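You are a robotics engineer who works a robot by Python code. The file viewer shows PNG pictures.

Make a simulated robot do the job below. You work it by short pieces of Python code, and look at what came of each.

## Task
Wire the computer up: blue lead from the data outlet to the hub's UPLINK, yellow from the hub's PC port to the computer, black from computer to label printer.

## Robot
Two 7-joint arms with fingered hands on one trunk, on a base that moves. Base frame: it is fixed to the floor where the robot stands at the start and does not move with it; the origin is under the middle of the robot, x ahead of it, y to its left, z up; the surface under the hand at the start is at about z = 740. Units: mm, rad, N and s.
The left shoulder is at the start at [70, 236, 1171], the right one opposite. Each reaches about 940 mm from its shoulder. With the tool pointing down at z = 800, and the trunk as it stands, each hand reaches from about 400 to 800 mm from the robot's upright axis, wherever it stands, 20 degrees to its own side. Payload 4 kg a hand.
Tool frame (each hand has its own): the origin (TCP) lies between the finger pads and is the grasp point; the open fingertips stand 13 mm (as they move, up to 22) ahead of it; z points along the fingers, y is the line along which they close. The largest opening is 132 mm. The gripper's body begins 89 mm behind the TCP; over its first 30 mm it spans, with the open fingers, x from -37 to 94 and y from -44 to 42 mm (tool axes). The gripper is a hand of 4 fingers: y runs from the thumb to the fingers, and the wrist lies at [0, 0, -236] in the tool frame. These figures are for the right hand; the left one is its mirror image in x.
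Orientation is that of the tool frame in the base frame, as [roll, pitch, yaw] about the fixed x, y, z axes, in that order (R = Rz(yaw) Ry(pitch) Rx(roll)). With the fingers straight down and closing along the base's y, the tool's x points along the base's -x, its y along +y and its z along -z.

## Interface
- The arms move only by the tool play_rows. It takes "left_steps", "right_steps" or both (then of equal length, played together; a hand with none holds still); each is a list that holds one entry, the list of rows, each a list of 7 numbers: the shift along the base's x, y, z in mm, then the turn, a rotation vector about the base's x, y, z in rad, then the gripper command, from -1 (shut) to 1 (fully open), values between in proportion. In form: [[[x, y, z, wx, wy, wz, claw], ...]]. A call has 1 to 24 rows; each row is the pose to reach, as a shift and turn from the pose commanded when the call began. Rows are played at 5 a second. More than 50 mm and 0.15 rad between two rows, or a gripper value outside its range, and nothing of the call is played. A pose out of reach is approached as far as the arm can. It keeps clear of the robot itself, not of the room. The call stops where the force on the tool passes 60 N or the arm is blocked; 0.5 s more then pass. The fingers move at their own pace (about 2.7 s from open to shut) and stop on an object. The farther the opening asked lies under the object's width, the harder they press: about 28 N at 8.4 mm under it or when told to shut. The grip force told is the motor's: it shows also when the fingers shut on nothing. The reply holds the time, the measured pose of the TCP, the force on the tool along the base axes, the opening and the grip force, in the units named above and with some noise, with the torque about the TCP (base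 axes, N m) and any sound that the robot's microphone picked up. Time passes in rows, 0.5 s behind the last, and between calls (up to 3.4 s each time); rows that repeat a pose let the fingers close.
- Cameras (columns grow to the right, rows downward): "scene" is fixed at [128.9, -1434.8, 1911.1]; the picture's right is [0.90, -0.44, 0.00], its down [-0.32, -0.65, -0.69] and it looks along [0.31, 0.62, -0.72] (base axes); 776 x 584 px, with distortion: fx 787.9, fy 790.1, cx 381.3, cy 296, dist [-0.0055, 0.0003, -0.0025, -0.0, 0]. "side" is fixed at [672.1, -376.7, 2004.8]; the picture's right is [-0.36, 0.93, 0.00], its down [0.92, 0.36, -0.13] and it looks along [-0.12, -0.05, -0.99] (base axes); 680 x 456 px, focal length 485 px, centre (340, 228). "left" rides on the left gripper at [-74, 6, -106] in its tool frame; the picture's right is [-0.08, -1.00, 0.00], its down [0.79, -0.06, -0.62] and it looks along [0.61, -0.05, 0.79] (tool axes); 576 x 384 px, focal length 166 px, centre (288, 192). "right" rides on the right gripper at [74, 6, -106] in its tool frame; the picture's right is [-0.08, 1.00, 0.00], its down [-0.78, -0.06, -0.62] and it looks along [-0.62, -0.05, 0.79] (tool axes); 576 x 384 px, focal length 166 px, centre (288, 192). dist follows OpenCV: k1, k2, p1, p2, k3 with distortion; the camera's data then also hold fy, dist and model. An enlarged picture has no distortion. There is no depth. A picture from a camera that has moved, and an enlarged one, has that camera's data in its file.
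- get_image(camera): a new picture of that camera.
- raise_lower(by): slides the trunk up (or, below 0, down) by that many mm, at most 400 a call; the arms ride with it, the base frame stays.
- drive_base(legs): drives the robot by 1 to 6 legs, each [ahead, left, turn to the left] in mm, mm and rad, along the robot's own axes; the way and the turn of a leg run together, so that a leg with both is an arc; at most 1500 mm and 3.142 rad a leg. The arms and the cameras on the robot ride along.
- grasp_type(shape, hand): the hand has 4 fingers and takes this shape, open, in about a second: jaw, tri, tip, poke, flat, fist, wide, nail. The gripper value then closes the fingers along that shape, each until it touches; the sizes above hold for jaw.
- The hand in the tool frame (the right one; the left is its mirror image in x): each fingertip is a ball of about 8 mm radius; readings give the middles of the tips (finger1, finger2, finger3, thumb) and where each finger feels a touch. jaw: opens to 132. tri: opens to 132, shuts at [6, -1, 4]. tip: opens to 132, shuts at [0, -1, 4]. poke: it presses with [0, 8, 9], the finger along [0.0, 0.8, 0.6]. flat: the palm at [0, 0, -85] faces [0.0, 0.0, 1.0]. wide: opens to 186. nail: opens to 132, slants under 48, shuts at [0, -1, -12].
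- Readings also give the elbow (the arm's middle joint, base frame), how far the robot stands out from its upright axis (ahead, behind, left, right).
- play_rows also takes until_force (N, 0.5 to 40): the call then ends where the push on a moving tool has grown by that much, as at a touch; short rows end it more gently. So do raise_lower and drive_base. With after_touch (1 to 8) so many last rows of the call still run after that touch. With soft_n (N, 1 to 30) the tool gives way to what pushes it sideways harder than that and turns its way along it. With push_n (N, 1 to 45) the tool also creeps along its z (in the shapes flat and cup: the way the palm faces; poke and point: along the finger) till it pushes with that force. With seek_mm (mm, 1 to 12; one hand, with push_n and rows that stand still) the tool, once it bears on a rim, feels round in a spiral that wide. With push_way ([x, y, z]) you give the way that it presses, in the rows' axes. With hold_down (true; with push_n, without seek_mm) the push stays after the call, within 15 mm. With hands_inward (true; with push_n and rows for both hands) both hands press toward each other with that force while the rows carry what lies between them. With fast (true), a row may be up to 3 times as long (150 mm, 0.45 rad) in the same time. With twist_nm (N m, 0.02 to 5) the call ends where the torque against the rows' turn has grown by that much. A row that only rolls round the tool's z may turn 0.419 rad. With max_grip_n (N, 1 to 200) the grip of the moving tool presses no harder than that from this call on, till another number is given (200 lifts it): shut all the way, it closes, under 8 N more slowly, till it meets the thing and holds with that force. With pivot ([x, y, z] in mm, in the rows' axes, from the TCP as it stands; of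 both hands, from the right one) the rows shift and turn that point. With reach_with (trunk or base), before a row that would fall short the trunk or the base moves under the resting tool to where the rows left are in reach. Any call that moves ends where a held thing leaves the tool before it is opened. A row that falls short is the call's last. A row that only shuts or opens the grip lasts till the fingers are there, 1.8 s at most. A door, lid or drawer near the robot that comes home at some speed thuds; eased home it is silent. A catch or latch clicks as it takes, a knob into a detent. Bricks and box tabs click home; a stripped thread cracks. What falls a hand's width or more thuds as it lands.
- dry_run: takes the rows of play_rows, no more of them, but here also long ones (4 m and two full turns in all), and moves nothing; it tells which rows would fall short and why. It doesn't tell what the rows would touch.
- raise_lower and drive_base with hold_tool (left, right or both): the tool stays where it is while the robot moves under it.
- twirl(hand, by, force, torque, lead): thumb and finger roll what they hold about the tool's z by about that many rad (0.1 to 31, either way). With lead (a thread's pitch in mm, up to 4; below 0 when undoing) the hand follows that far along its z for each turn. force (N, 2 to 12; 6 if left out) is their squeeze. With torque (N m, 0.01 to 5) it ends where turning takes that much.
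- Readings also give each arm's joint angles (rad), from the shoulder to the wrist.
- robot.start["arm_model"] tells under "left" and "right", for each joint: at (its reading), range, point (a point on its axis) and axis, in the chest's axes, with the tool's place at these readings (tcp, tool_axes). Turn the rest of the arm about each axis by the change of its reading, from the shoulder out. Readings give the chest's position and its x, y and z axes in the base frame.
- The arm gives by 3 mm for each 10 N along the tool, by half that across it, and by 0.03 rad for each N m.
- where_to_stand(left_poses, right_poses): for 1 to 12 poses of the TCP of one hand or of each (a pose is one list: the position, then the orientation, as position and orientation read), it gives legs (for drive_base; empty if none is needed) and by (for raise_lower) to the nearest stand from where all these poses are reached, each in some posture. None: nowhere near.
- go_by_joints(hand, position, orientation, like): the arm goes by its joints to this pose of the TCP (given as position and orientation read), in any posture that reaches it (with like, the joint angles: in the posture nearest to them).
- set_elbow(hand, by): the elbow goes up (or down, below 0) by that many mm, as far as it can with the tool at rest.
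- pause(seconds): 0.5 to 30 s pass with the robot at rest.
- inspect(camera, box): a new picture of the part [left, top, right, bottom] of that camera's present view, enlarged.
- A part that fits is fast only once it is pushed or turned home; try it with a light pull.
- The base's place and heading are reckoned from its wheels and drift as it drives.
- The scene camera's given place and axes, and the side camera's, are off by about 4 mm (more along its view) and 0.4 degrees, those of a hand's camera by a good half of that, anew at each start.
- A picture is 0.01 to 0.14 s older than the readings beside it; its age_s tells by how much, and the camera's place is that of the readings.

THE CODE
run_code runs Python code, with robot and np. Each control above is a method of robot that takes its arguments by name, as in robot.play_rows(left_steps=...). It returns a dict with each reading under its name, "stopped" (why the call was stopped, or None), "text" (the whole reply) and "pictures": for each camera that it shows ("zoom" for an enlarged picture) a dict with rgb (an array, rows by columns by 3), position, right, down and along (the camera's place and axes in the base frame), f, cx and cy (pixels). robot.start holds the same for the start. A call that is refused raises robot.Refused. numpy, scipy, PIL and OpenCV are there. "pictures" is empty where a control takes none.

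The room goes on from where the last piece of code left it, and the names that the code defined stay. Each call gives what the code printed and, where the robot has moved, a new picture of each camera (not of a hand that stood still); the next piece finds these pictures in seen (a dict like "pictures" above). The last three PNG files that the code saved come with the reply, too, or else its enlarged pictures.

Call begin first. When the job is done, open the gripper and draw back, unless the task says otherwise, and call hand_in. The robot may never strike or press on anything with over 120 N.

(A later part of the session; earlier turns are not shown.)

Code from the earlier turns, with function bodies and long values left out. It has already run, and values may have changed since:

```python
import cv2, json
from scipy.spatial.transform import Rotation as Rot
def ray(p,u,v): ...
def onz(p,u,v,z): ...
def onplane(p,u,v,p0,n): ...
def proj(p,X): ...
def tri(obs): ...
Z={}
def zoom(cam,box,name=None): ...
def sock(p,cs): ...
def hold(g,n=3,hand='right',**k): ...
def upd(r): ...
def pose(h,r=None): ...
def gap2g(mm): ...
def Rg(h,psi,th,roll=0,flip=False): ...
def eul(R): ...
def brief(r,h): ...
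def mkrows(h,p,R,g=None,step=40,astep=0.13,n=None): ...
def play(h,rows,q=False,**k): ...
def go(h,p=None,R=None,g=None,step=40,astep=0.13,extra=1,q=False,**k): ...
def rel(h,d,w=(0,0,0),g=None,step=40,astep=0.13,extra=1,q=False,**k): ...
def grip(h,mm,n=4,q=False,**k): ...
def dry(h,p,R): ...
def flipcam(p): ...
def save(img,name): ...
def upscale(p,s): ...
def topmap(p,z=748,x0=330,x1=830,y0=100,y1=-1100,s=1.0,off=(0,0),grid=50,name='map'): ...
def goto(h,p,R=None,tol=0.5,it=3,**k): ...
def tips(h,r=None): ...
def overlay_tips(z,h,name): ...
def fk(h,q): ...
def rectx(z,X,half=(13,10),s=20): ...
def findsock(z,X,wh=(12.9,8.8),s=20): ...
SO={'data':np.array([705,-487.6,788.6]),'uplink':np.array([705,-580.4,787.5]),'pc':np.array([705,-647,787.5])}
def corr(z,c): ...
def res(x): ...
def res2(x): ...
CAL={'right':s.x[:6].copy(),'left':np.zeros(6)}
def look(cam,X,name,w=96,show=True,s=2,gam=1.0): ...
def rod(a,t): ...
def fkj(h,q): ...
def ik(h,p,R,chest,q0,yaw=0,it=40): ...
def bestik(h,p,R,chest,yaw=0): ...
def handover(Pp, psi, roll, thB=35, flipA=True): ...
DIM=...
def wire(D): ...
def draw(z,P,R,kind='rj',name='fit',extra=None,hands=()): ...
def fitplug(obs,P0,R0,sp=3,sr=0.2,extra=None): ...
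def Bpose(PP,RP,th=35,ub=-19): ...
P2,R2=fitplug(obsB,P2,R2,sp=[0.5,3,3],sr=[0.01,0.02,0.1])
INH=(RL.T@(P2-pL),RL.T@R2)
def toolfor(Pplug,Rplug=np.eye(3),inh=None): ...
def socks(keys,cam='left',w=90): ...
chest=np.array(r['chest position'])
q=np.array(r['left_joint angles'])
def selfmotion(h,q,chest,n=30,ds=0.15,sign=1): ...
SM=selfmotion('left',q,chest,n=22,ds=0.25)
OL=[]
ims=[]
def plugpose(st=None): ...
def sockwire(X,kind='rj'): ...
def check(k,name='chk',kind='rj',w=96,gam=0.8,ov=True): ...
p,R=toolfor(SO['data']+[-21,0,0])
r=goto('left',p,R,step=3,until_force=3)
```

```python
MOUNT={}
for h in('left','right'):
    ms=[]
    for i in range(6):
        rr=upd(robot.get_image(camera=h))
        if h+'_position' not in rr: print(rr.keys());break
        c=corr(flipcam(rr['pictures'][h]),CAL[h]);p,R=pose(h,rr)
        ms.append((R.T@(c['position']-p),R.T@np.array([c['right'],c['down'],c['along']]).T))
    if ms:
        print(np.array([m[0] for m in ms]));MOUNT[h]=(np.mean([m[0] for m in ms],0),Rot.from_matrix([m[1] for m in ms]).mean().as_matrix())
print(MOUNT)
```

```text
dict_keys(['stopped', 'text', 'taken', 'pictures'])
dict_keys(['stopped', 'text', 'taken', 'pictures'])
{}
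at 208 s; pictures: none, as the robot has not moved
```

```python
for h in('left','right'):
    ms=[]
    for rr in [robot.start]+[Z[k]['st'] for k in Z if 'st' in Z[k]]:
        if h in rr.get('pictures',{}):
            c=corr(flipcam(rr['pictures'][h]),CAL[h]);p,R=pose(h,rr)
            ms.append((R.T@(c['position']-p),R.T@np.array([c['right'],c['down'],c['along']]).T))
    print(h,len(ms),np.std([m[0] for m in ms],0));MOUNT[h]=(np.mean([m[0] for m in ms],0),Rot.from_matrix([m[1] for m in ms]).mean().as_matrix())
print(MOUNT)
def campose(z,h='left'):
    B=np.array([z['right'],z['down'],z['along']]).T;R=Rot.from_matrix(B@MOUNT[h][1].T).as_matrix();return z['position']-R@MOUNT[h][0],R
for k in ['g2','i1','f7']:
    a,b=campose(Z[k]);c,d=pose('left',Z[k]['st']);print(k,a-c,np.degrees(Rot.from_matrix(b@d.T).as_rotvec()))
```

```text
left 1 [0. 0. 0.]
right 1 [0. 0. 0.]
{'left': (array([ -73.422,    6.343, -103.843]), array([[ 0.077, -0.784,  0.615],
       [ 0.997,  0.061, -0.047],
       [-0.001,  0.617,  0.787]])), 'right': (array([  70.724,    7.015, -105.268]), array([[ 0.091,  0.784, -0.614],
       [-0.996,  0.067, -0.063],
       [-0.008,  0.617,  0.787]]))}
g2 [-1.106  0.559  0.371] [ 0.048  0.129 -0.081]
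i1 [-0.261  0.514  1.084] [-0.03   0.017 -0.138]
f7 [-1.22   0.453  0.38 ] [ 0.083  0.153 -0.087]
at 208 s; pictures: none, as the robot has not moved
```

```python
for i in range(6):
    rr=upd(robot.pause(seconds=1.0));c=robot.get_image(camera='left')['pictures']['left']
    p,R=pose('left',rr);print(p,np.round(rr['left_orientation'],3),c['position'],c['along'],R.T@(c['position']-p))
print(r['pictures'].keys())
```

```text
[ 669.  -485.5  792. ] [ 3.107 -0.63   0.032] [ 548.3 -490.7  833.7] [ 0.96   0.05  -0.276] [ -73.046    4.962 -104.757]
[ 669.  -485.4  791.9] [ 3.108 -0.628  0.03 ] [ 548.2 -490.6  833.6] [ 0.96   0.05  -0.276] [ -73.334    5.092 -104.665]
[ 669.  -485.4  791.9] [ 3.109 -0.63   0.029] [ 548.2 -490.6  833.6] [ 0.96   0.05  -0.276] [ -73.123    5.113 -104.811]
[ 669.  -485.4  792. ] [ 3.109 -0.63   0.029] [ 548.2 -490.6  833.6] [ 0.96   0.05  -0.276] [ -73.182    5.111 -104.731]
[ 669.  -485.4  792. ] [ 3.109 -0.63   0.029] [ 548.2 -490.6  833.6] [ 0.96   0.05  -0.276] [ -73.182    5.111 -104.731]
[ 669.  -485.4  791.9] [ 3.109 -0.63   0.029] [ 548.2 -490.6  833.6] [ 0.96   0.05  -0.276] [ -73.123    5.113 -104.811]
dict_keys([])
at 214 s; pictures: scene, side
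```

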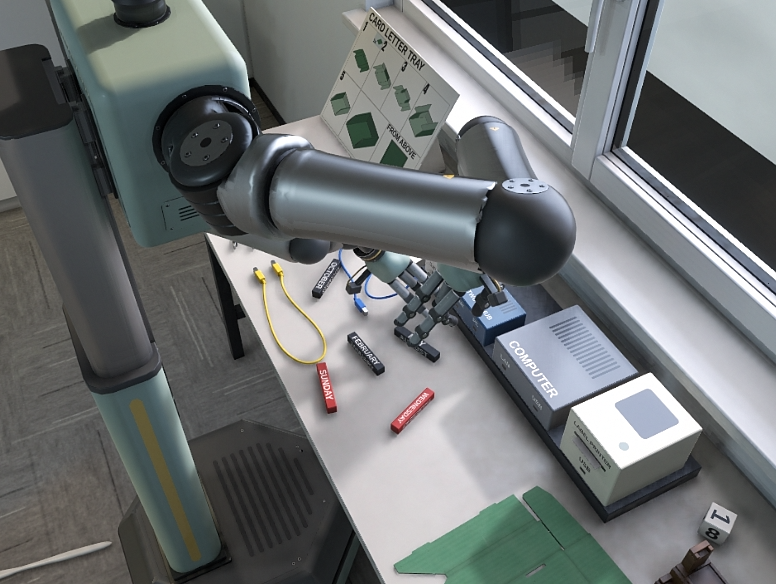

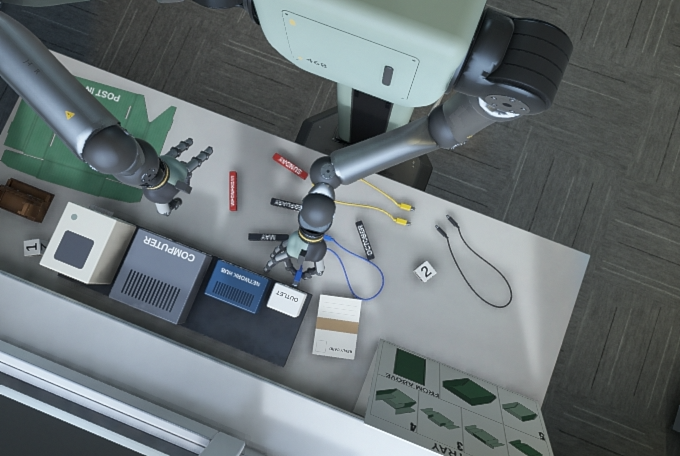

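```python
for h,sx in(('left',-1),('right',1)):
    MOUNT[h]=(np.array([74.*sx,6,-106])+MOUNT[h][1]@CAL[h][:3],MOUNT[h][1])
def cpose(h):
    return campose(corr(flipcam(robot.get_image(camera=h)['pictures'][h]),CAL[h]),h)
def cgo(h,p,R=None,g=None,tol=0.3,it=4,step=10,astep=0.1,q=False,**k):
    r=None
    for i in range(it):
        p0,R0=cpose(h)
        if R is None: R=R0
        d=np.array(p,float)-p0;w=Rot.from_matrix(R@R0.T).as_rotvec()
        if i and np.linalg.norm(d)<tol and np.linalg.norm(w)<0.006: break
        r=rel(h,d,w,g=g,step=step,astep=astep,extra=2,q=True,**k)
        if r['stopped'] or 'out of reach' in r['text']: break
    p0,R0=cpose(h)
    if not q: brief(r,h);print('   cam-pose error',p0-p,np.degrees(Rot.from_matrix(R0@R.T).as_rotvec()))
    return r
def plugpose(z=None):
    p,R=campose(z) if z is not None else cpose('left');return p+R@INH[0],R@INH[1]
def setinh(z,P,R):
    global INH
    p,Rt=campose(z);INH=(Rt.T@(P-p),Rt.T@R);print('INH',INH[0],np.degrees(np.arctan2(INH[1][2,0],INH[1][0,0])).round(1))
setinh(Z['g2'],P2,R2)
def check(k,name='chk',kind='rj',w=96,gam=0.8,ov=True):
    P,R=plugpose();z=look('left',P,name,w=w,show=False,s=3);P,R=plugpose(z)
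    u,v=proj(z,P+8*R[:,0]);u0,v0=max(int(u-500),0),max(int(v-330),0)
    z=dict(z);z['rgb']=np.ascontiguousarray(z['rgb'][v0:v0+760,u0:u0+1000]);z['cx']-=u0;z['cy']-=v0;Z[name]=z
    im=(255*(z['rgb']/255.)**gam).astype(np.uint8)
    if ov:
        D=DIM[kind];pr=[]
        for X in [(D['Ls'],D['w'],D['t']),(D['Ls'],-D['w'],D['t']),(-D['L'],0,0),(0,D['W'],D['T']),(0,-D['W'],D['T']),(-D['L'],D['W'],-D['T']),(-D['L'],-D['W'],-D['T'])]:
            uv=proj(z,P+R@np.array(X)).round().astype(int);pr.append(tuple(uv.tolist()));cv2.circle(im,pr[-1],2,(255,0,0),-1)
        ps=[]
        for a,b in sockwire(SO[k],kind):
            ps.append(tuple(proj(z,a).round().astype(int).tolist()));cv2.circle(im,ps[-1],2,(0,255,0),-1)
        print('red',pr[:3],'green',ps[:2])
    save(im,name);print('plug',P,'axes',np.degrees(Rot.from_matrix(R).as_rotvec()),'socket',SO[k]);return z
z=Z['i1'];P,R=plugpose(z)
P,R=fitplug([(z,(11.3,5.85,4),(387,211)),(z,(11.3,-5.85,4),(599,232)),(z,(-26,0,0),(437,548))],P,R,sp=[0.5,3,3],sr=[0.01,0.02,0.05]);setinh(z,P,R);print(P)
p,R=toolfor(SO['data']+[-18,0,0]);r=cgo('left',p,R,step=2,until_force=3,tol=0.25)
z=check('data','i2')
```

```text
INH [14.689 -0.457 14.455] 36.1
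fit rms mm 0.1 shift [0.063 0.444 0.921] turn deg [ 0.04  -0.576  0.497]
INH [15.293 -0.867 13.736] 35.5
[ 690.707 -484.186  789.235]
left p [ 672.7 -485.8  791.7] z [ 0.584 -0.033 -0.811] F [0.06, -0.01, 0.08] T [-0.02, 0.01, 0.01] gap 11.6 gf 21.7 stop None
   cam-pose error [-0.226 -0.865  1.904] [-0.252 -0.155  0.154]
red [(401, 231), (619, 251), (454, 566)] green [(385, 223), (374, 373)]
plug [ 693.278 -486.32   790.157] axes [-0.252 -0.155  0.154] socket [ 711.5 -485.5  788.2]
at 218 s; pictures: scene, left, side, v047_i2.png
```

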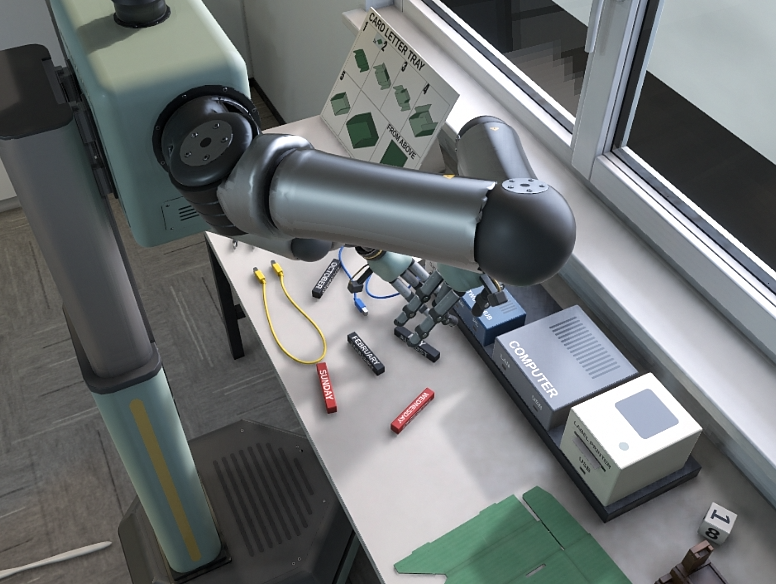

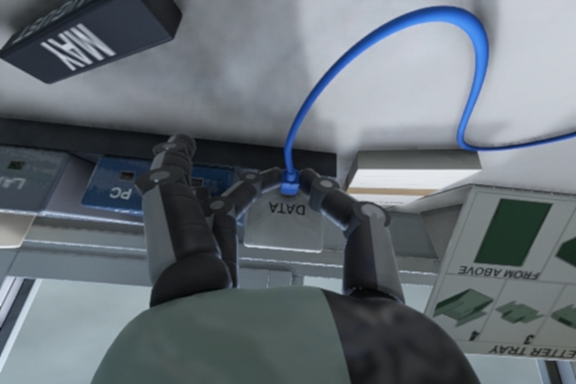

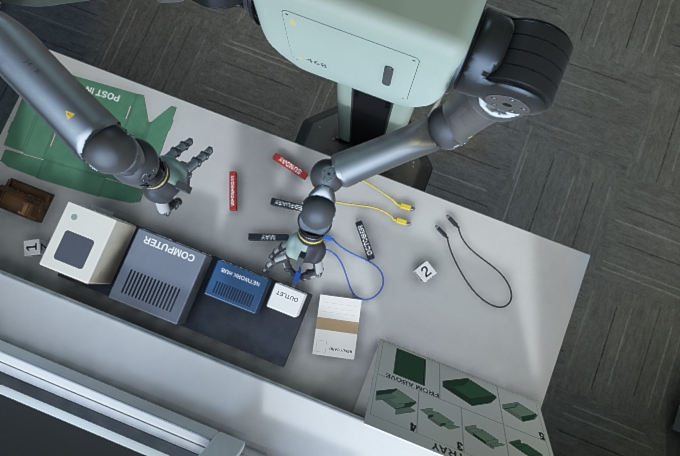

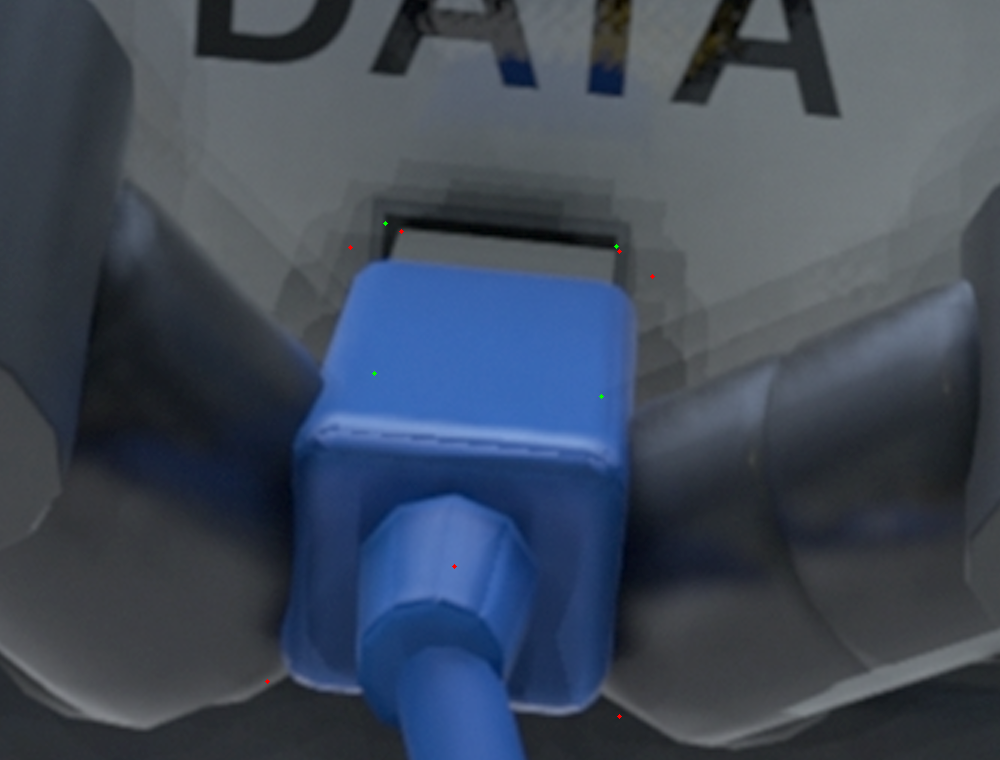

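```python
r=rel('left',[-5,0,0],q=True,extra=2)
p0=cpose('left')[0];cum=np.zeros(3)
for d in [(0,0,0),(0,0,0),(0,0,-.5),(0,0,-.5),(0,0,-.5),(0,0,-.5),(0,0,0),(0,0,.5),(0,0,.5),(0,0,.5),(0,0,.5),(0,.5,0),(0,.5,0),(0,-.5,0),(0,-.5,0)]:
    r=rel('left',d,q=True,extra=3);cum+=d;p=cpose('left')[0];print(cum,'cam',p-p0,'tcp',pose('left')[0]-p0,r['chest position'],r['left_joint angles'])
```

```text
[0. 0. 0.] cam [ 0.092 -0.224 -0.024] tcp [-0.896  1.279  0.785] [219.3, -482.5, 1349.7] [-0.145, -0.031, -0.824, 1.709, 0.929, -0.89, -1.717]
[0. 0. 0.] cam [ 0.092 -0.124 -0.024] tcp [-0.896  1.279  0.785] [219.3, -482.5, 1349.7] [-0.145, -0.031, -0.824, 1.709, 0.929, -0.89, -1.717]
[ 0.   0.  -0.5] cam [0.818 0.278 0.549] tcp [-0.996  0.179 -0.215] [219.3, -482.5, 1349.7] [-0.145, -0.031, -0.824, 1.705, 0.925, -0.888, -1.714]
[ 0.  0. -1.] cam [0.82  0.278 0.555] tcp [-1.096  0.179 -0.215] [219.3, -482.5, 1349.7] [-0.145, -0.031, -0.824, 1.705, 0.925, -0.888, -1.714]
[ 0.   0.  -1.5] cam [ 0.375  1.496 -0.843] tcp [-0.496  1.679 -1.215] [219.3, -482.5, 1349.7] [-0.145, -0.031, -0.822, 1.703, 0.922, -0.888, -1.71]
[ 0.  0. -2.] cam [-0.342  1.657 -1.312] tcp [-0.996  0.679 -1.615] [219.3, -482.5, 1349.7] [-0.147, -0.03, -0.822, 1.703, 0.92, -0.885, -1.709]
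[ 0.  0. -2.] cam [-0.339  1.665 -1.301] tcp [-0.996  0.679 -1.615] [219.3, -482.5, 1349.7] [-0.147, -0.03, -0.822, 1.703, 0.92, -0.885, -1.709]
[ 0.   0.  -1.5] cam [-0.339  1.265 -1.001] tcp [-0.996  0.279 -1.315] [219.3, -482.5, 1349.7] [-0.147, -0.031, -0.824, 1.703, 0.922, -0.885, -1.71]
[ 0.  0. -1.] cam [-0.057 -0.373 -2.657] tcp [-0.896 -0.221 -1.015] [219.3, -482.5, 1349.7] [-0.147, -0.031, -0.824, 1.703, 0.923, -0.887, -1.71]
[ 0.   0.  -0.5] cam [ 0.241 -0.271 -2.263] tcp [-0.596 -0.121 -0.615] [219.3, -482.5, 1349.7] [-0.145, -0.031, -0.824, 1.703, 0.923, -0.887, -1.712]
[0. 0. 0.] cam [ 0.242 -0.379 -2.262] tcp [-0.596 -0.221 -0.615] [219.3, -482.5, 1349.7] [-0.145, -0.031, -0.824, 1.703, 0.923, -0.887, -1.712]
[0.  0.5 0. ] cam [ 0.409  0.874 -0.266] tcp [-1.796  0.379 -1.215] [219.3, -482.5, 1349.7] [-0.145, -0.031, -0.822, 1.705, 0.923, -0.888, -1.712]
[0. 1. 0.] cam [-0.13   1.93  -1.299] tcp [-0.896  2.879  0.085] [219.3, -482.5, 1349.7] [-0.147, -0.028, -0.822, 1.709, 0.923, -0.888, -1.712]
[0.  0.5 0. ] cam [0.306 2.365 1.553] tcp [-1.396  0.879  1.385] [219.3, -482.5, 1349.7] [-0.147, -0.03, -0.826, 1.712, 0.929, -0.892, -1.717]
[0. 0. 0.] cam [ 1.188  1.241 -0.431] tcp [-1.696  0.879 -0.215] [219.3, -482.5, 1349.7] [-0.147, -0.031, -0.826, 1.709, 0.929, -0.89, -1.716]
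at 232 s; pictures: scene, left, side
```

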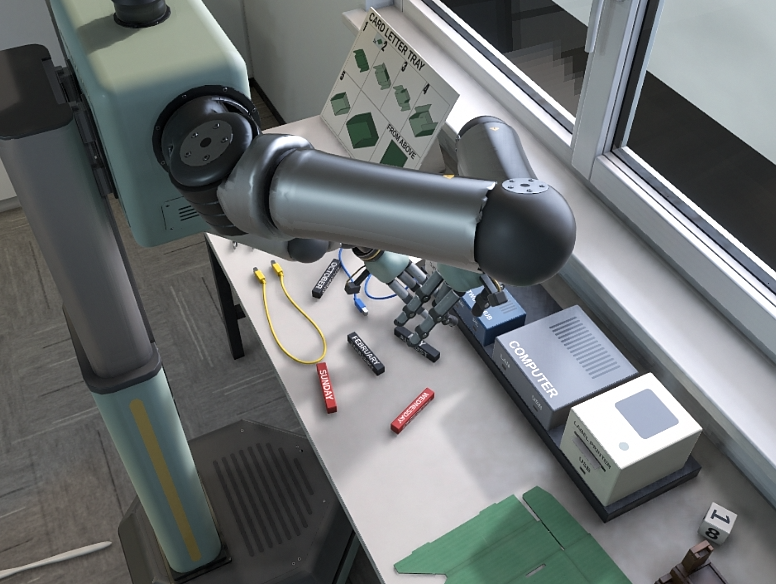

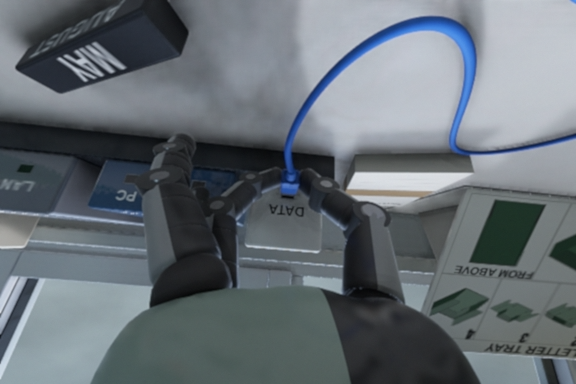

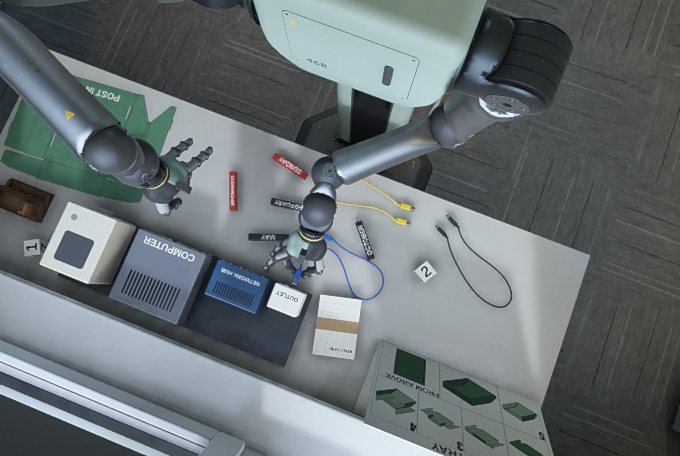

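```python
def offs(z,tl,tr,k,kind='rj'):
    P,R=plugpose(z);h=4.4 if kind=='rj' else 2.65
    a=onplane(z,*tl,SO[k],[1,0,0]);b=onplane(z,*tr,SO[k],[1,0,0]);C=(a+b)/2-[0,0,h]
    tip=P+R[:,0]*DIM[kind]['Ln'];d=C-tip
    print('socket minus tip',d,'width',np.linalg.norm(a-b).round(2),'roll',np.degrees(np.arctan2(a[2]-b[2],a[1]-b[1])).round(1));return d
offs(Z['i1'],(414,182),(642,204),'data');d=offs(Z['i2'],(385,215),(617,238),'data')
r=rel('left',[5,d[1],d[2]],step=2,extra=3)
z=check('data','i3')
```

```text
socket minus tip [ 6.795 -1.465 -1.09 ] width 12.93 roll 0.5
socket minus tip [ 4.222  0.81  -1.53 ] width 12.98 roll 0.0
left p [ 671.2 -486.3  788.9] z [ 0.584 -0.033 -0.811] F [-0.29, -0.03, 0.16] T [0.0, -0.03, 0.0] gap 11.7 gf 22.2 stop None
red [(401, 231), (619, 251), (454, 566)] green [(404, 191), (392, 342)]
plug [ 693.472 -485.444  788.155] axes [-0.201 -0.153  0.209] socket [ 711.5 -485.5  788.2]
at 234 s; pictures: scene, left, side, v048_i3.png
```

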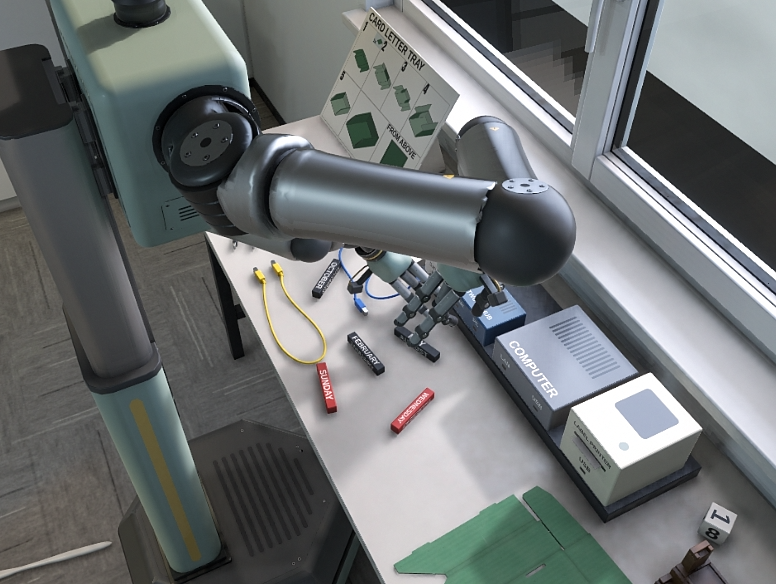

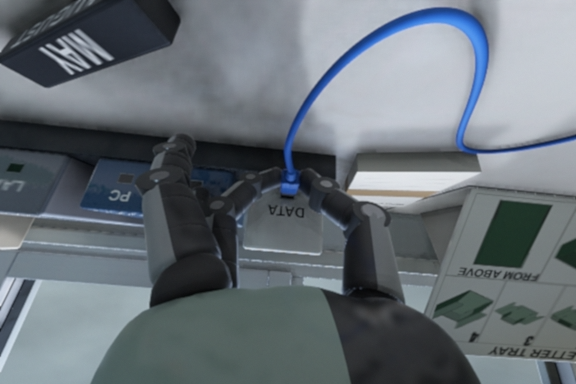

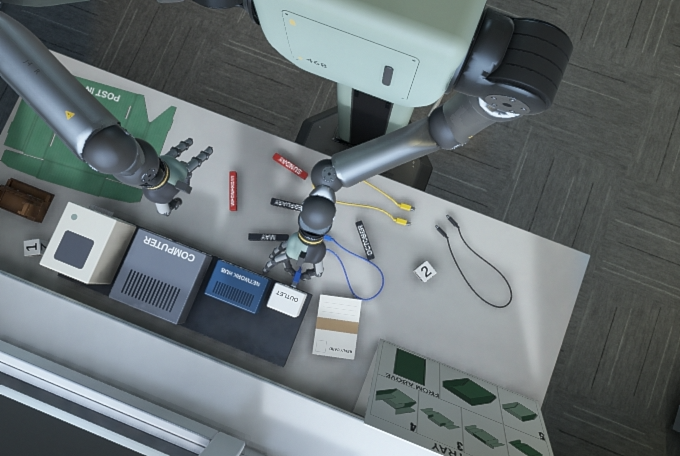

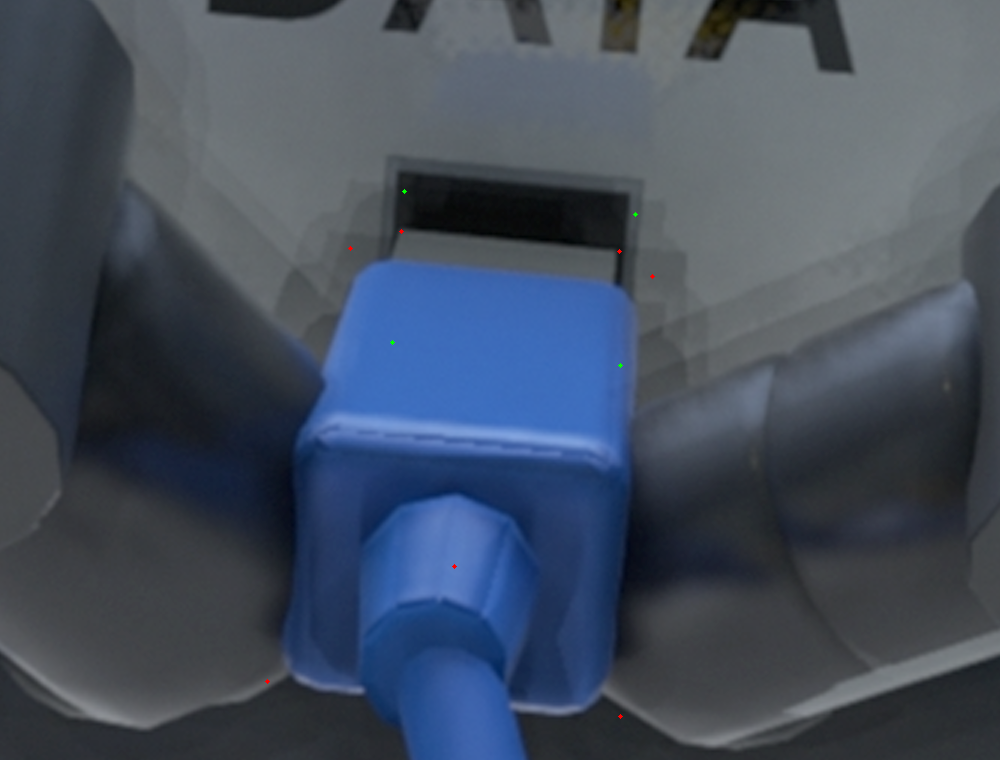

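```python
d=offs(Z['i3'],(399,171),(631,193),'data')
r=rel('left',[3,d[1],d[2]*0.8],step=1,extra=3,until_force=4);print(r.get('left_touch'))
z=check('data','i4')
```

```text
socket minus tip [4.028 0.24  1.134] width 12.9 roll -0.2
left p [ 675.3 -484.4  791.8] z [ 0.584 -0.031 -0.811] F [-0.1, -0.21, -0.21] T [-0.01, 0.01, 0.02] gap 11.7 gf 22.1 stop None
[None, [0.3, 7.7, 3.9], None, [0.0, -6.7, 3.2]]
red [(401, 230), (619, 251), (454, 566)] green [(416, 228), (404, 381)]
plug [ 696.302 -484.416  789.453] axes [-0.212 -0.193  0.224] socket [ 711.5 -485.5  788.2]
at 235 s; pictures: scene, left, side, v049_i4.png
```

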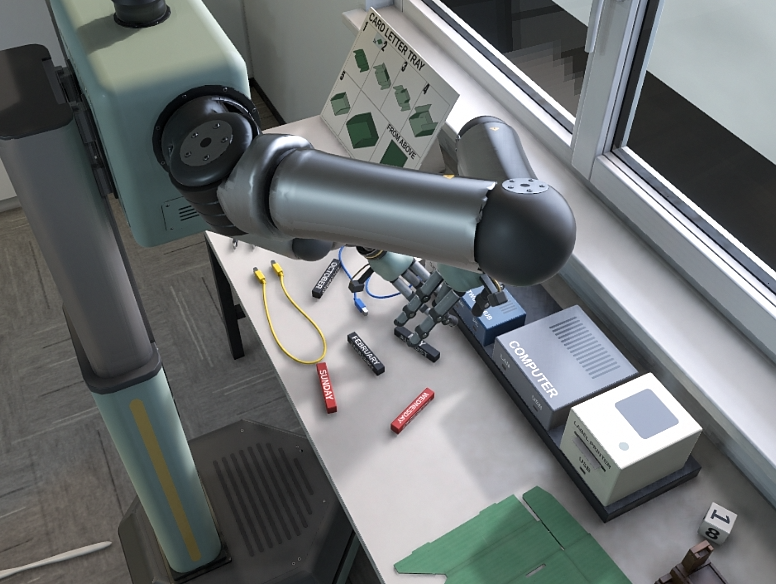

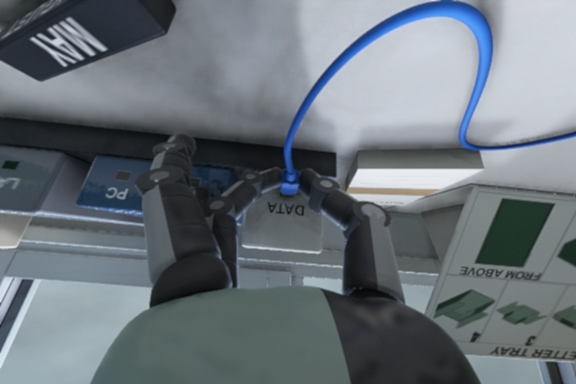

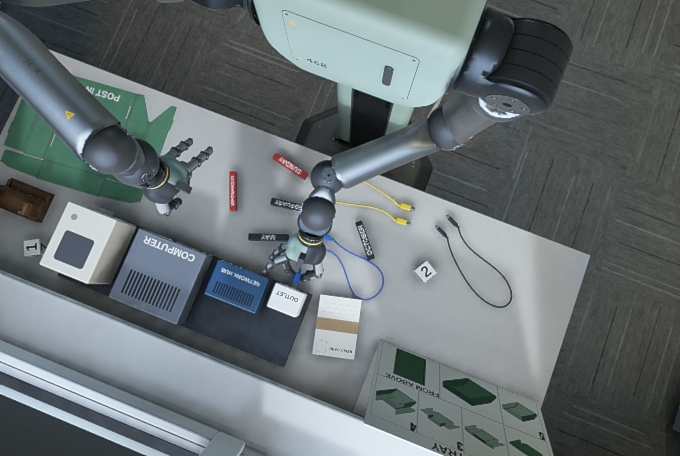

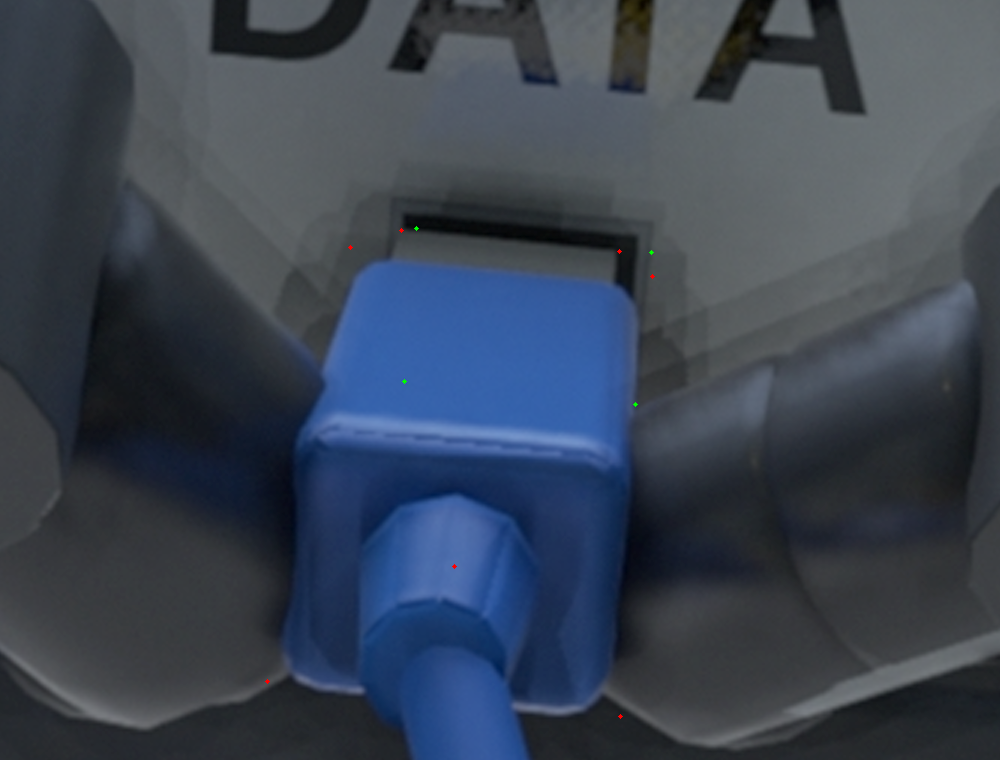

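```python
d=offs(Z['i4'],(403,213),(638,236),'data')
for i in range(4):
    r=rel('left',[2,d[1]*0.6*(i==0),d[2]*0.6*(i==0)],step=0.7,extra=3,until_force=6);print(r.get('left_touch'),r['left_fingertips'][2])
    if r['stopped']: break
z=check('data','i5')
```

```text
socket minus tip [ 1.198 -0.36  -0.492] width 12.89 roll -0.0
left p [ 677.1 -485.2  791.8] z [ 0.584 -0.032 -0.811] F [-0.4, -0.62, 0.1] T [-0.02, 0.0, -0.02] gap 11.7 gf 21.9 stop None
[None, [0.0, 8.4, 4.0], None, [0.1, -7.8, 2.8]] [22.4, 76.8, 4.1]
left p [ 677.7 -485.3  792.4] z [ 0.584 -0.032 -0.811] F [-2.83, -0.44, 0.02] T [0.0, 0.0, -0.01] gap 11.7 gf 22.3 stop None
[None, [0.0, 8.0, 3.5], None, [0.1, -7.3, 2.7]] [22.4, 76.8, 4.1]
left p [ 678.2 -485.   792.1] z [ 0.582 -0.033 -0.812] F [-3.88, -1.15, -0.03] T [-0.04, 0.0, -0.03] gap 11.7 gf 22.3 stop None
[None, [0.3, 8.5, 4.5], None, [0.2, -6.7, 2.9]] [22.4, 76.8, 4.1]
left p [ 680.7 -485.6  791.6] z [ 0.582 -0.034 -0.812] F [-3.58, -0.86, -0.2] T [-0.04, 0.01, -0.06] gap 11.7 gf 22.1 stop None
[None, [0.1, 7.8, 4.9], [29.1, 77.3, 7.6], [-0.6, -7.0, 3.3]] [22.4, 76.8, 4.1]
red [(401, 231), (619, 251), (454, 566)] green [(403, 257), (391, 414)]
plug [ 701.895 -484.566  789.573] axes [-0.236 -0.04   0.05 ] socket [ 711.5 -485.5  788.2]
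at 241 s; pictures: scene, left, side, v050_i5.png
```

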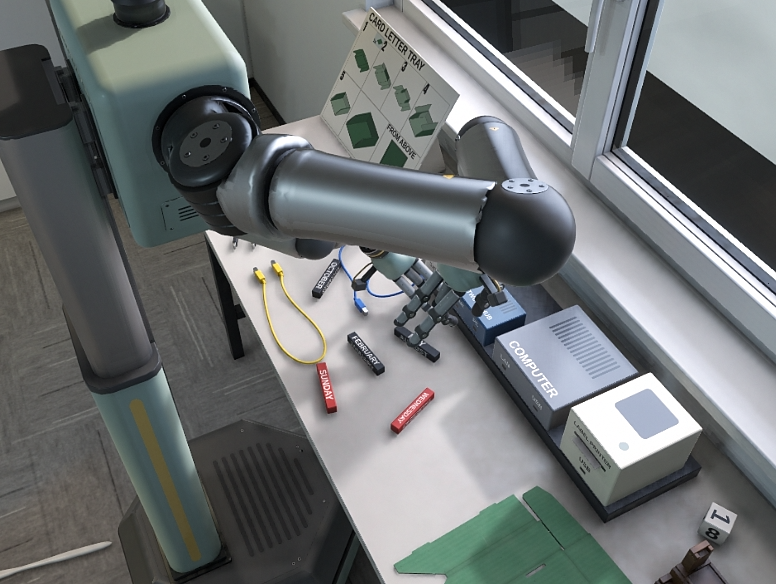

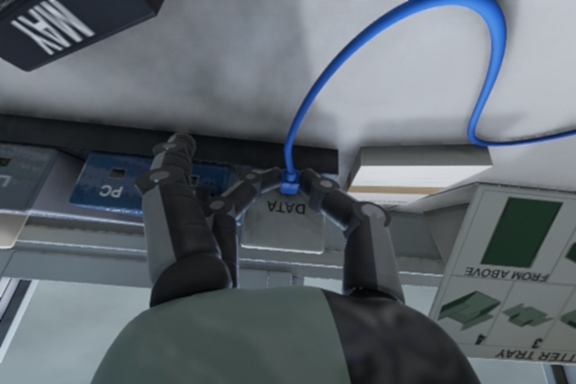

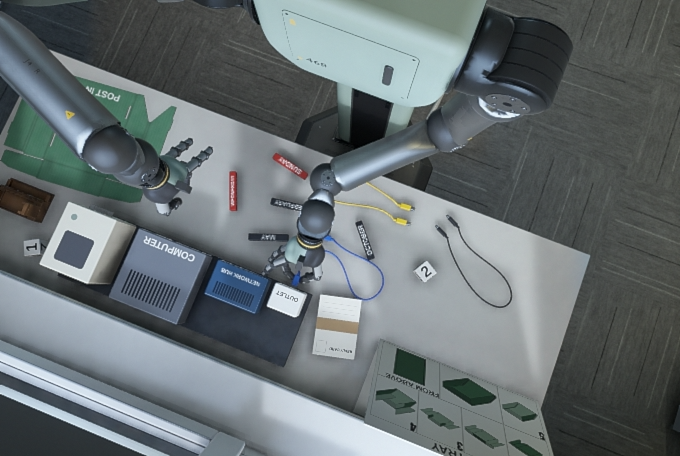

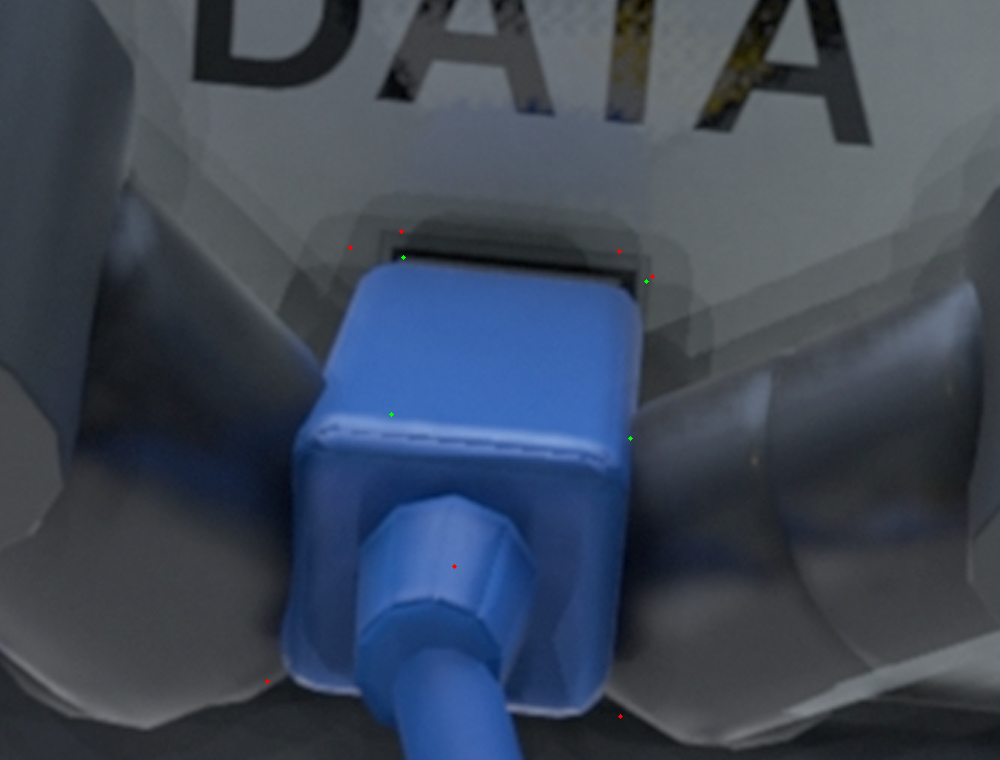

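```python
r=grip('left',9.5,n=6);print(r.get('left_touch'),r['left_fingertips'])
```

```text
left p [ 680.6 -485.4  791.6] z [ 0.582 -0.032 -0.812] F [-3.47, -0.68, -0.07] T [-0.02, 0.01, -0.04] gap 11.1 gf 6.1 stop None
[None, [-0.9, 7.4, 5.6], None, [-0.3, -6.1, 3.3]] [[-22.9, 77.9, 3.5], [0.2, 13.5, 5.2], [23.1, 78.1, 4.0], [0.8, -13.7, 2.3]]
at 242 s; pictures: scene, side
```

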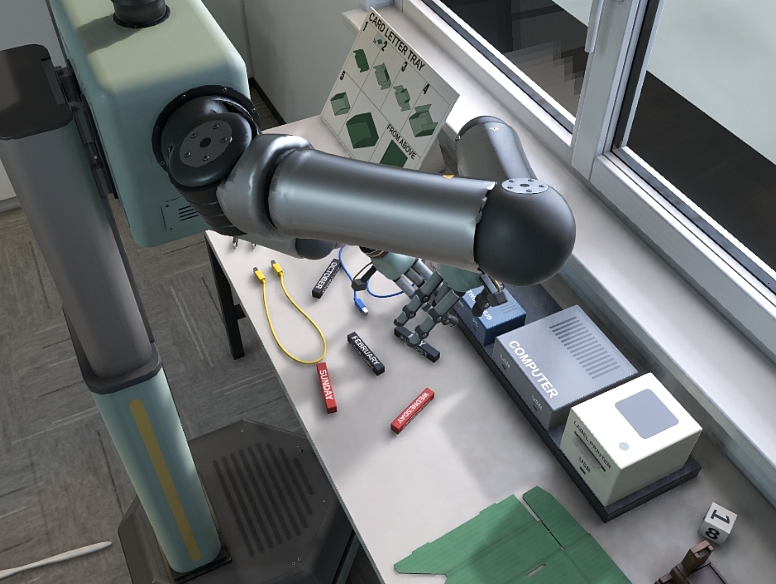

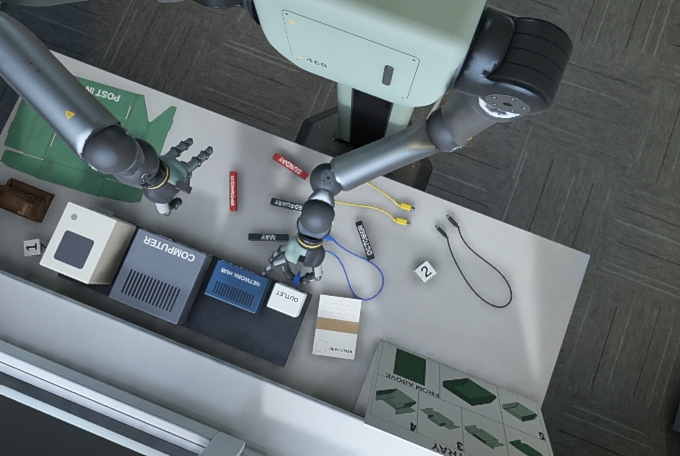

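```python
r=grip('left',0,n=5);print(r.get('left_touch'),r['left_fingertips'])
for i in range(2):
    r=rel('left',[1.5,0,0],step=0.5,extra=3,until_force=5);print(r.get('left_touch'),r['left_fingertips'][2])
    if r['stopped']: break
z=check('data','i6');look('side',[690,-520,800],'i7',w=110,s=1);
```

```text
left p [ 681.  -485.6  791.7] z [ 0.582 -0.033 -0.812] F [-3.11, -0.68, 0.01] T [-0.01, 0.03, -0.05] gap 11.6 gf 22.1 stop None
[None, [0.2, 7.5, 4.2], None, [0.0, -5.9, 3.5]] [[-22.7, 78.0, 2.7], [0.2, 13.5, 5.2], [22.8, 79.0, 2.6], [-0.9, -12.7, 2.8]]
left p [ 681.3 -485.2  791.6] z [ 0.581 -0.033 -0.813] F [-5.82, -0.04, -0.48] T [0.0, -0.02, -0.08] gap 11.6 gf 21.8 stop None
[None, [-0.8, 8.0, 3.7], [28.9, 80.1, 6.6], [0.8, -6.6, 2.4]] [22.8, 79.0, 2.6]
left p [ 682.5 -485.4  789.8] z [ 0.581 -0.034 -0.813] F [-8.27, 0.46, 1.63] T [-0.04, -0.06, -0.2] gap 11.7 gf 22.0 stop None
[None, [-0.6, 8.1, 3.9], [27.4, 83.1, 8.6], [-0.2, -7.6, 2.4]] [22.8, 79.0, 2.6]
red [(401, 230), (620, 251), (455, 566)] green [(368, 243), (356, 402)]
plug [ 703.481 -486.354  788.577] axes [-0.222 -0.    -0.191] socket [ 711.5 -485.5  788.2]
at 246 s; pictures: scene, side, v051_i6.png, v052_i7.png
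```

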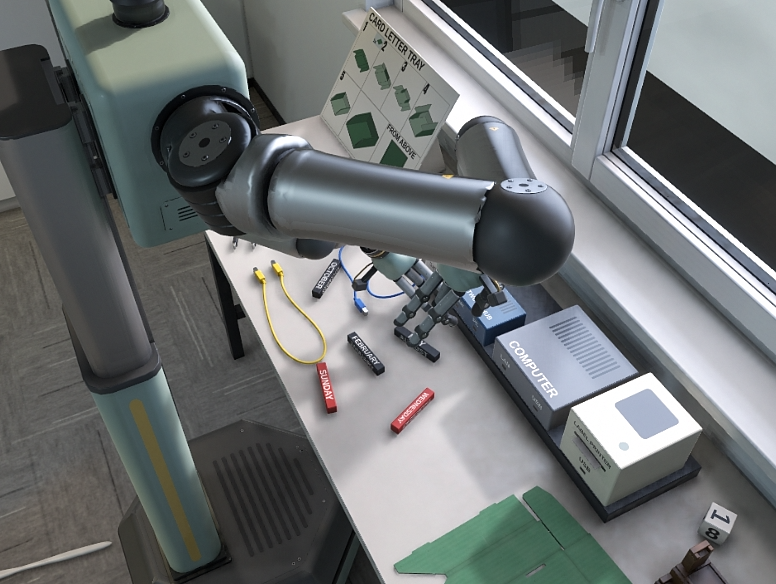

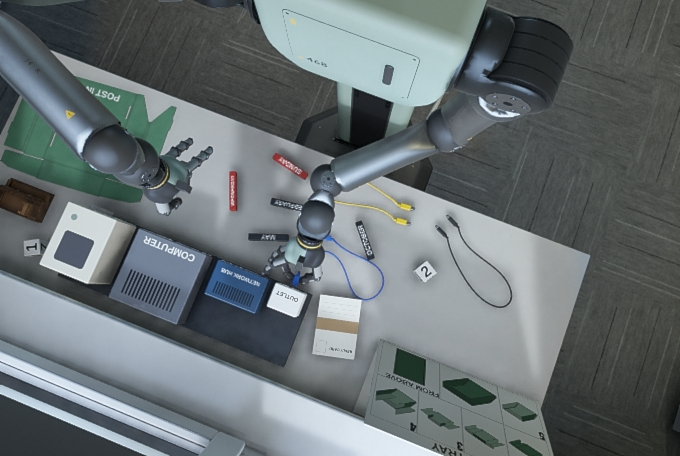

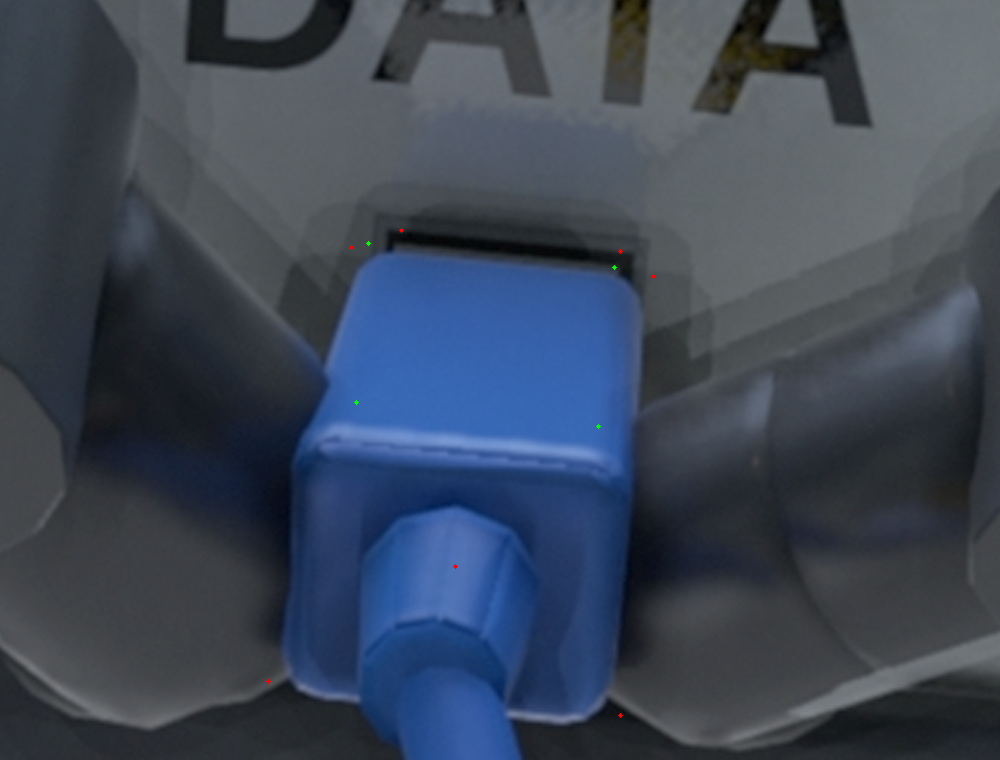

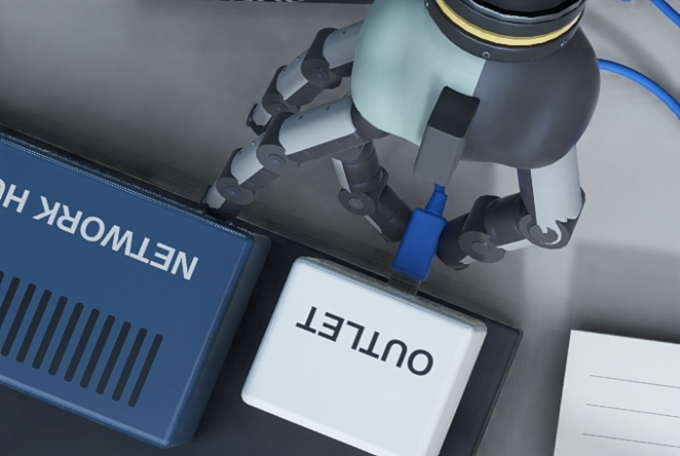

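```python
r=rel('left',[-1,0,0],step=0.5,extra=2)
r=grip('left',20,n=5);print(r.get('left_touch'),r['left_fingertips'])
z=check('data','i8');look('side',[690,-500,800],'i9',w=110,s=1);
```

```text
left p [ 682.5 -485.4  789.8] z [ 0.581 -0.034 -0.813] F [-7.82, 0.48, 1.45] T [-0.06, 0.0, -0.17] gap 11.7 gf 22.1 stop None
left p [ 682.3 -486.3  790.8] z [ 0.58  -0.036 -0.813] F [-0.53, 0.26, 0.12] T [-0.02, -0.04, 0.0] gap 18.6 gf 0.1 stop None
None [[-23.3, 78.4, 3.2], [0.2, 17.2, 5.4], [23.4, 80.3, 2.9], [-0.4, -18.5, 3.0]]
red [(401, 231), (619, 251), (454, 566)] green [(407, 250), (395, 408)]
plug [ 703.031 -484.298  788.864] axes [-0.201  0.045 -0.014] socket [ 711.5 -485.5  788.2]
at 250 s; pictures: scene, left, side, v053_i8.png, v054_i9.png
```

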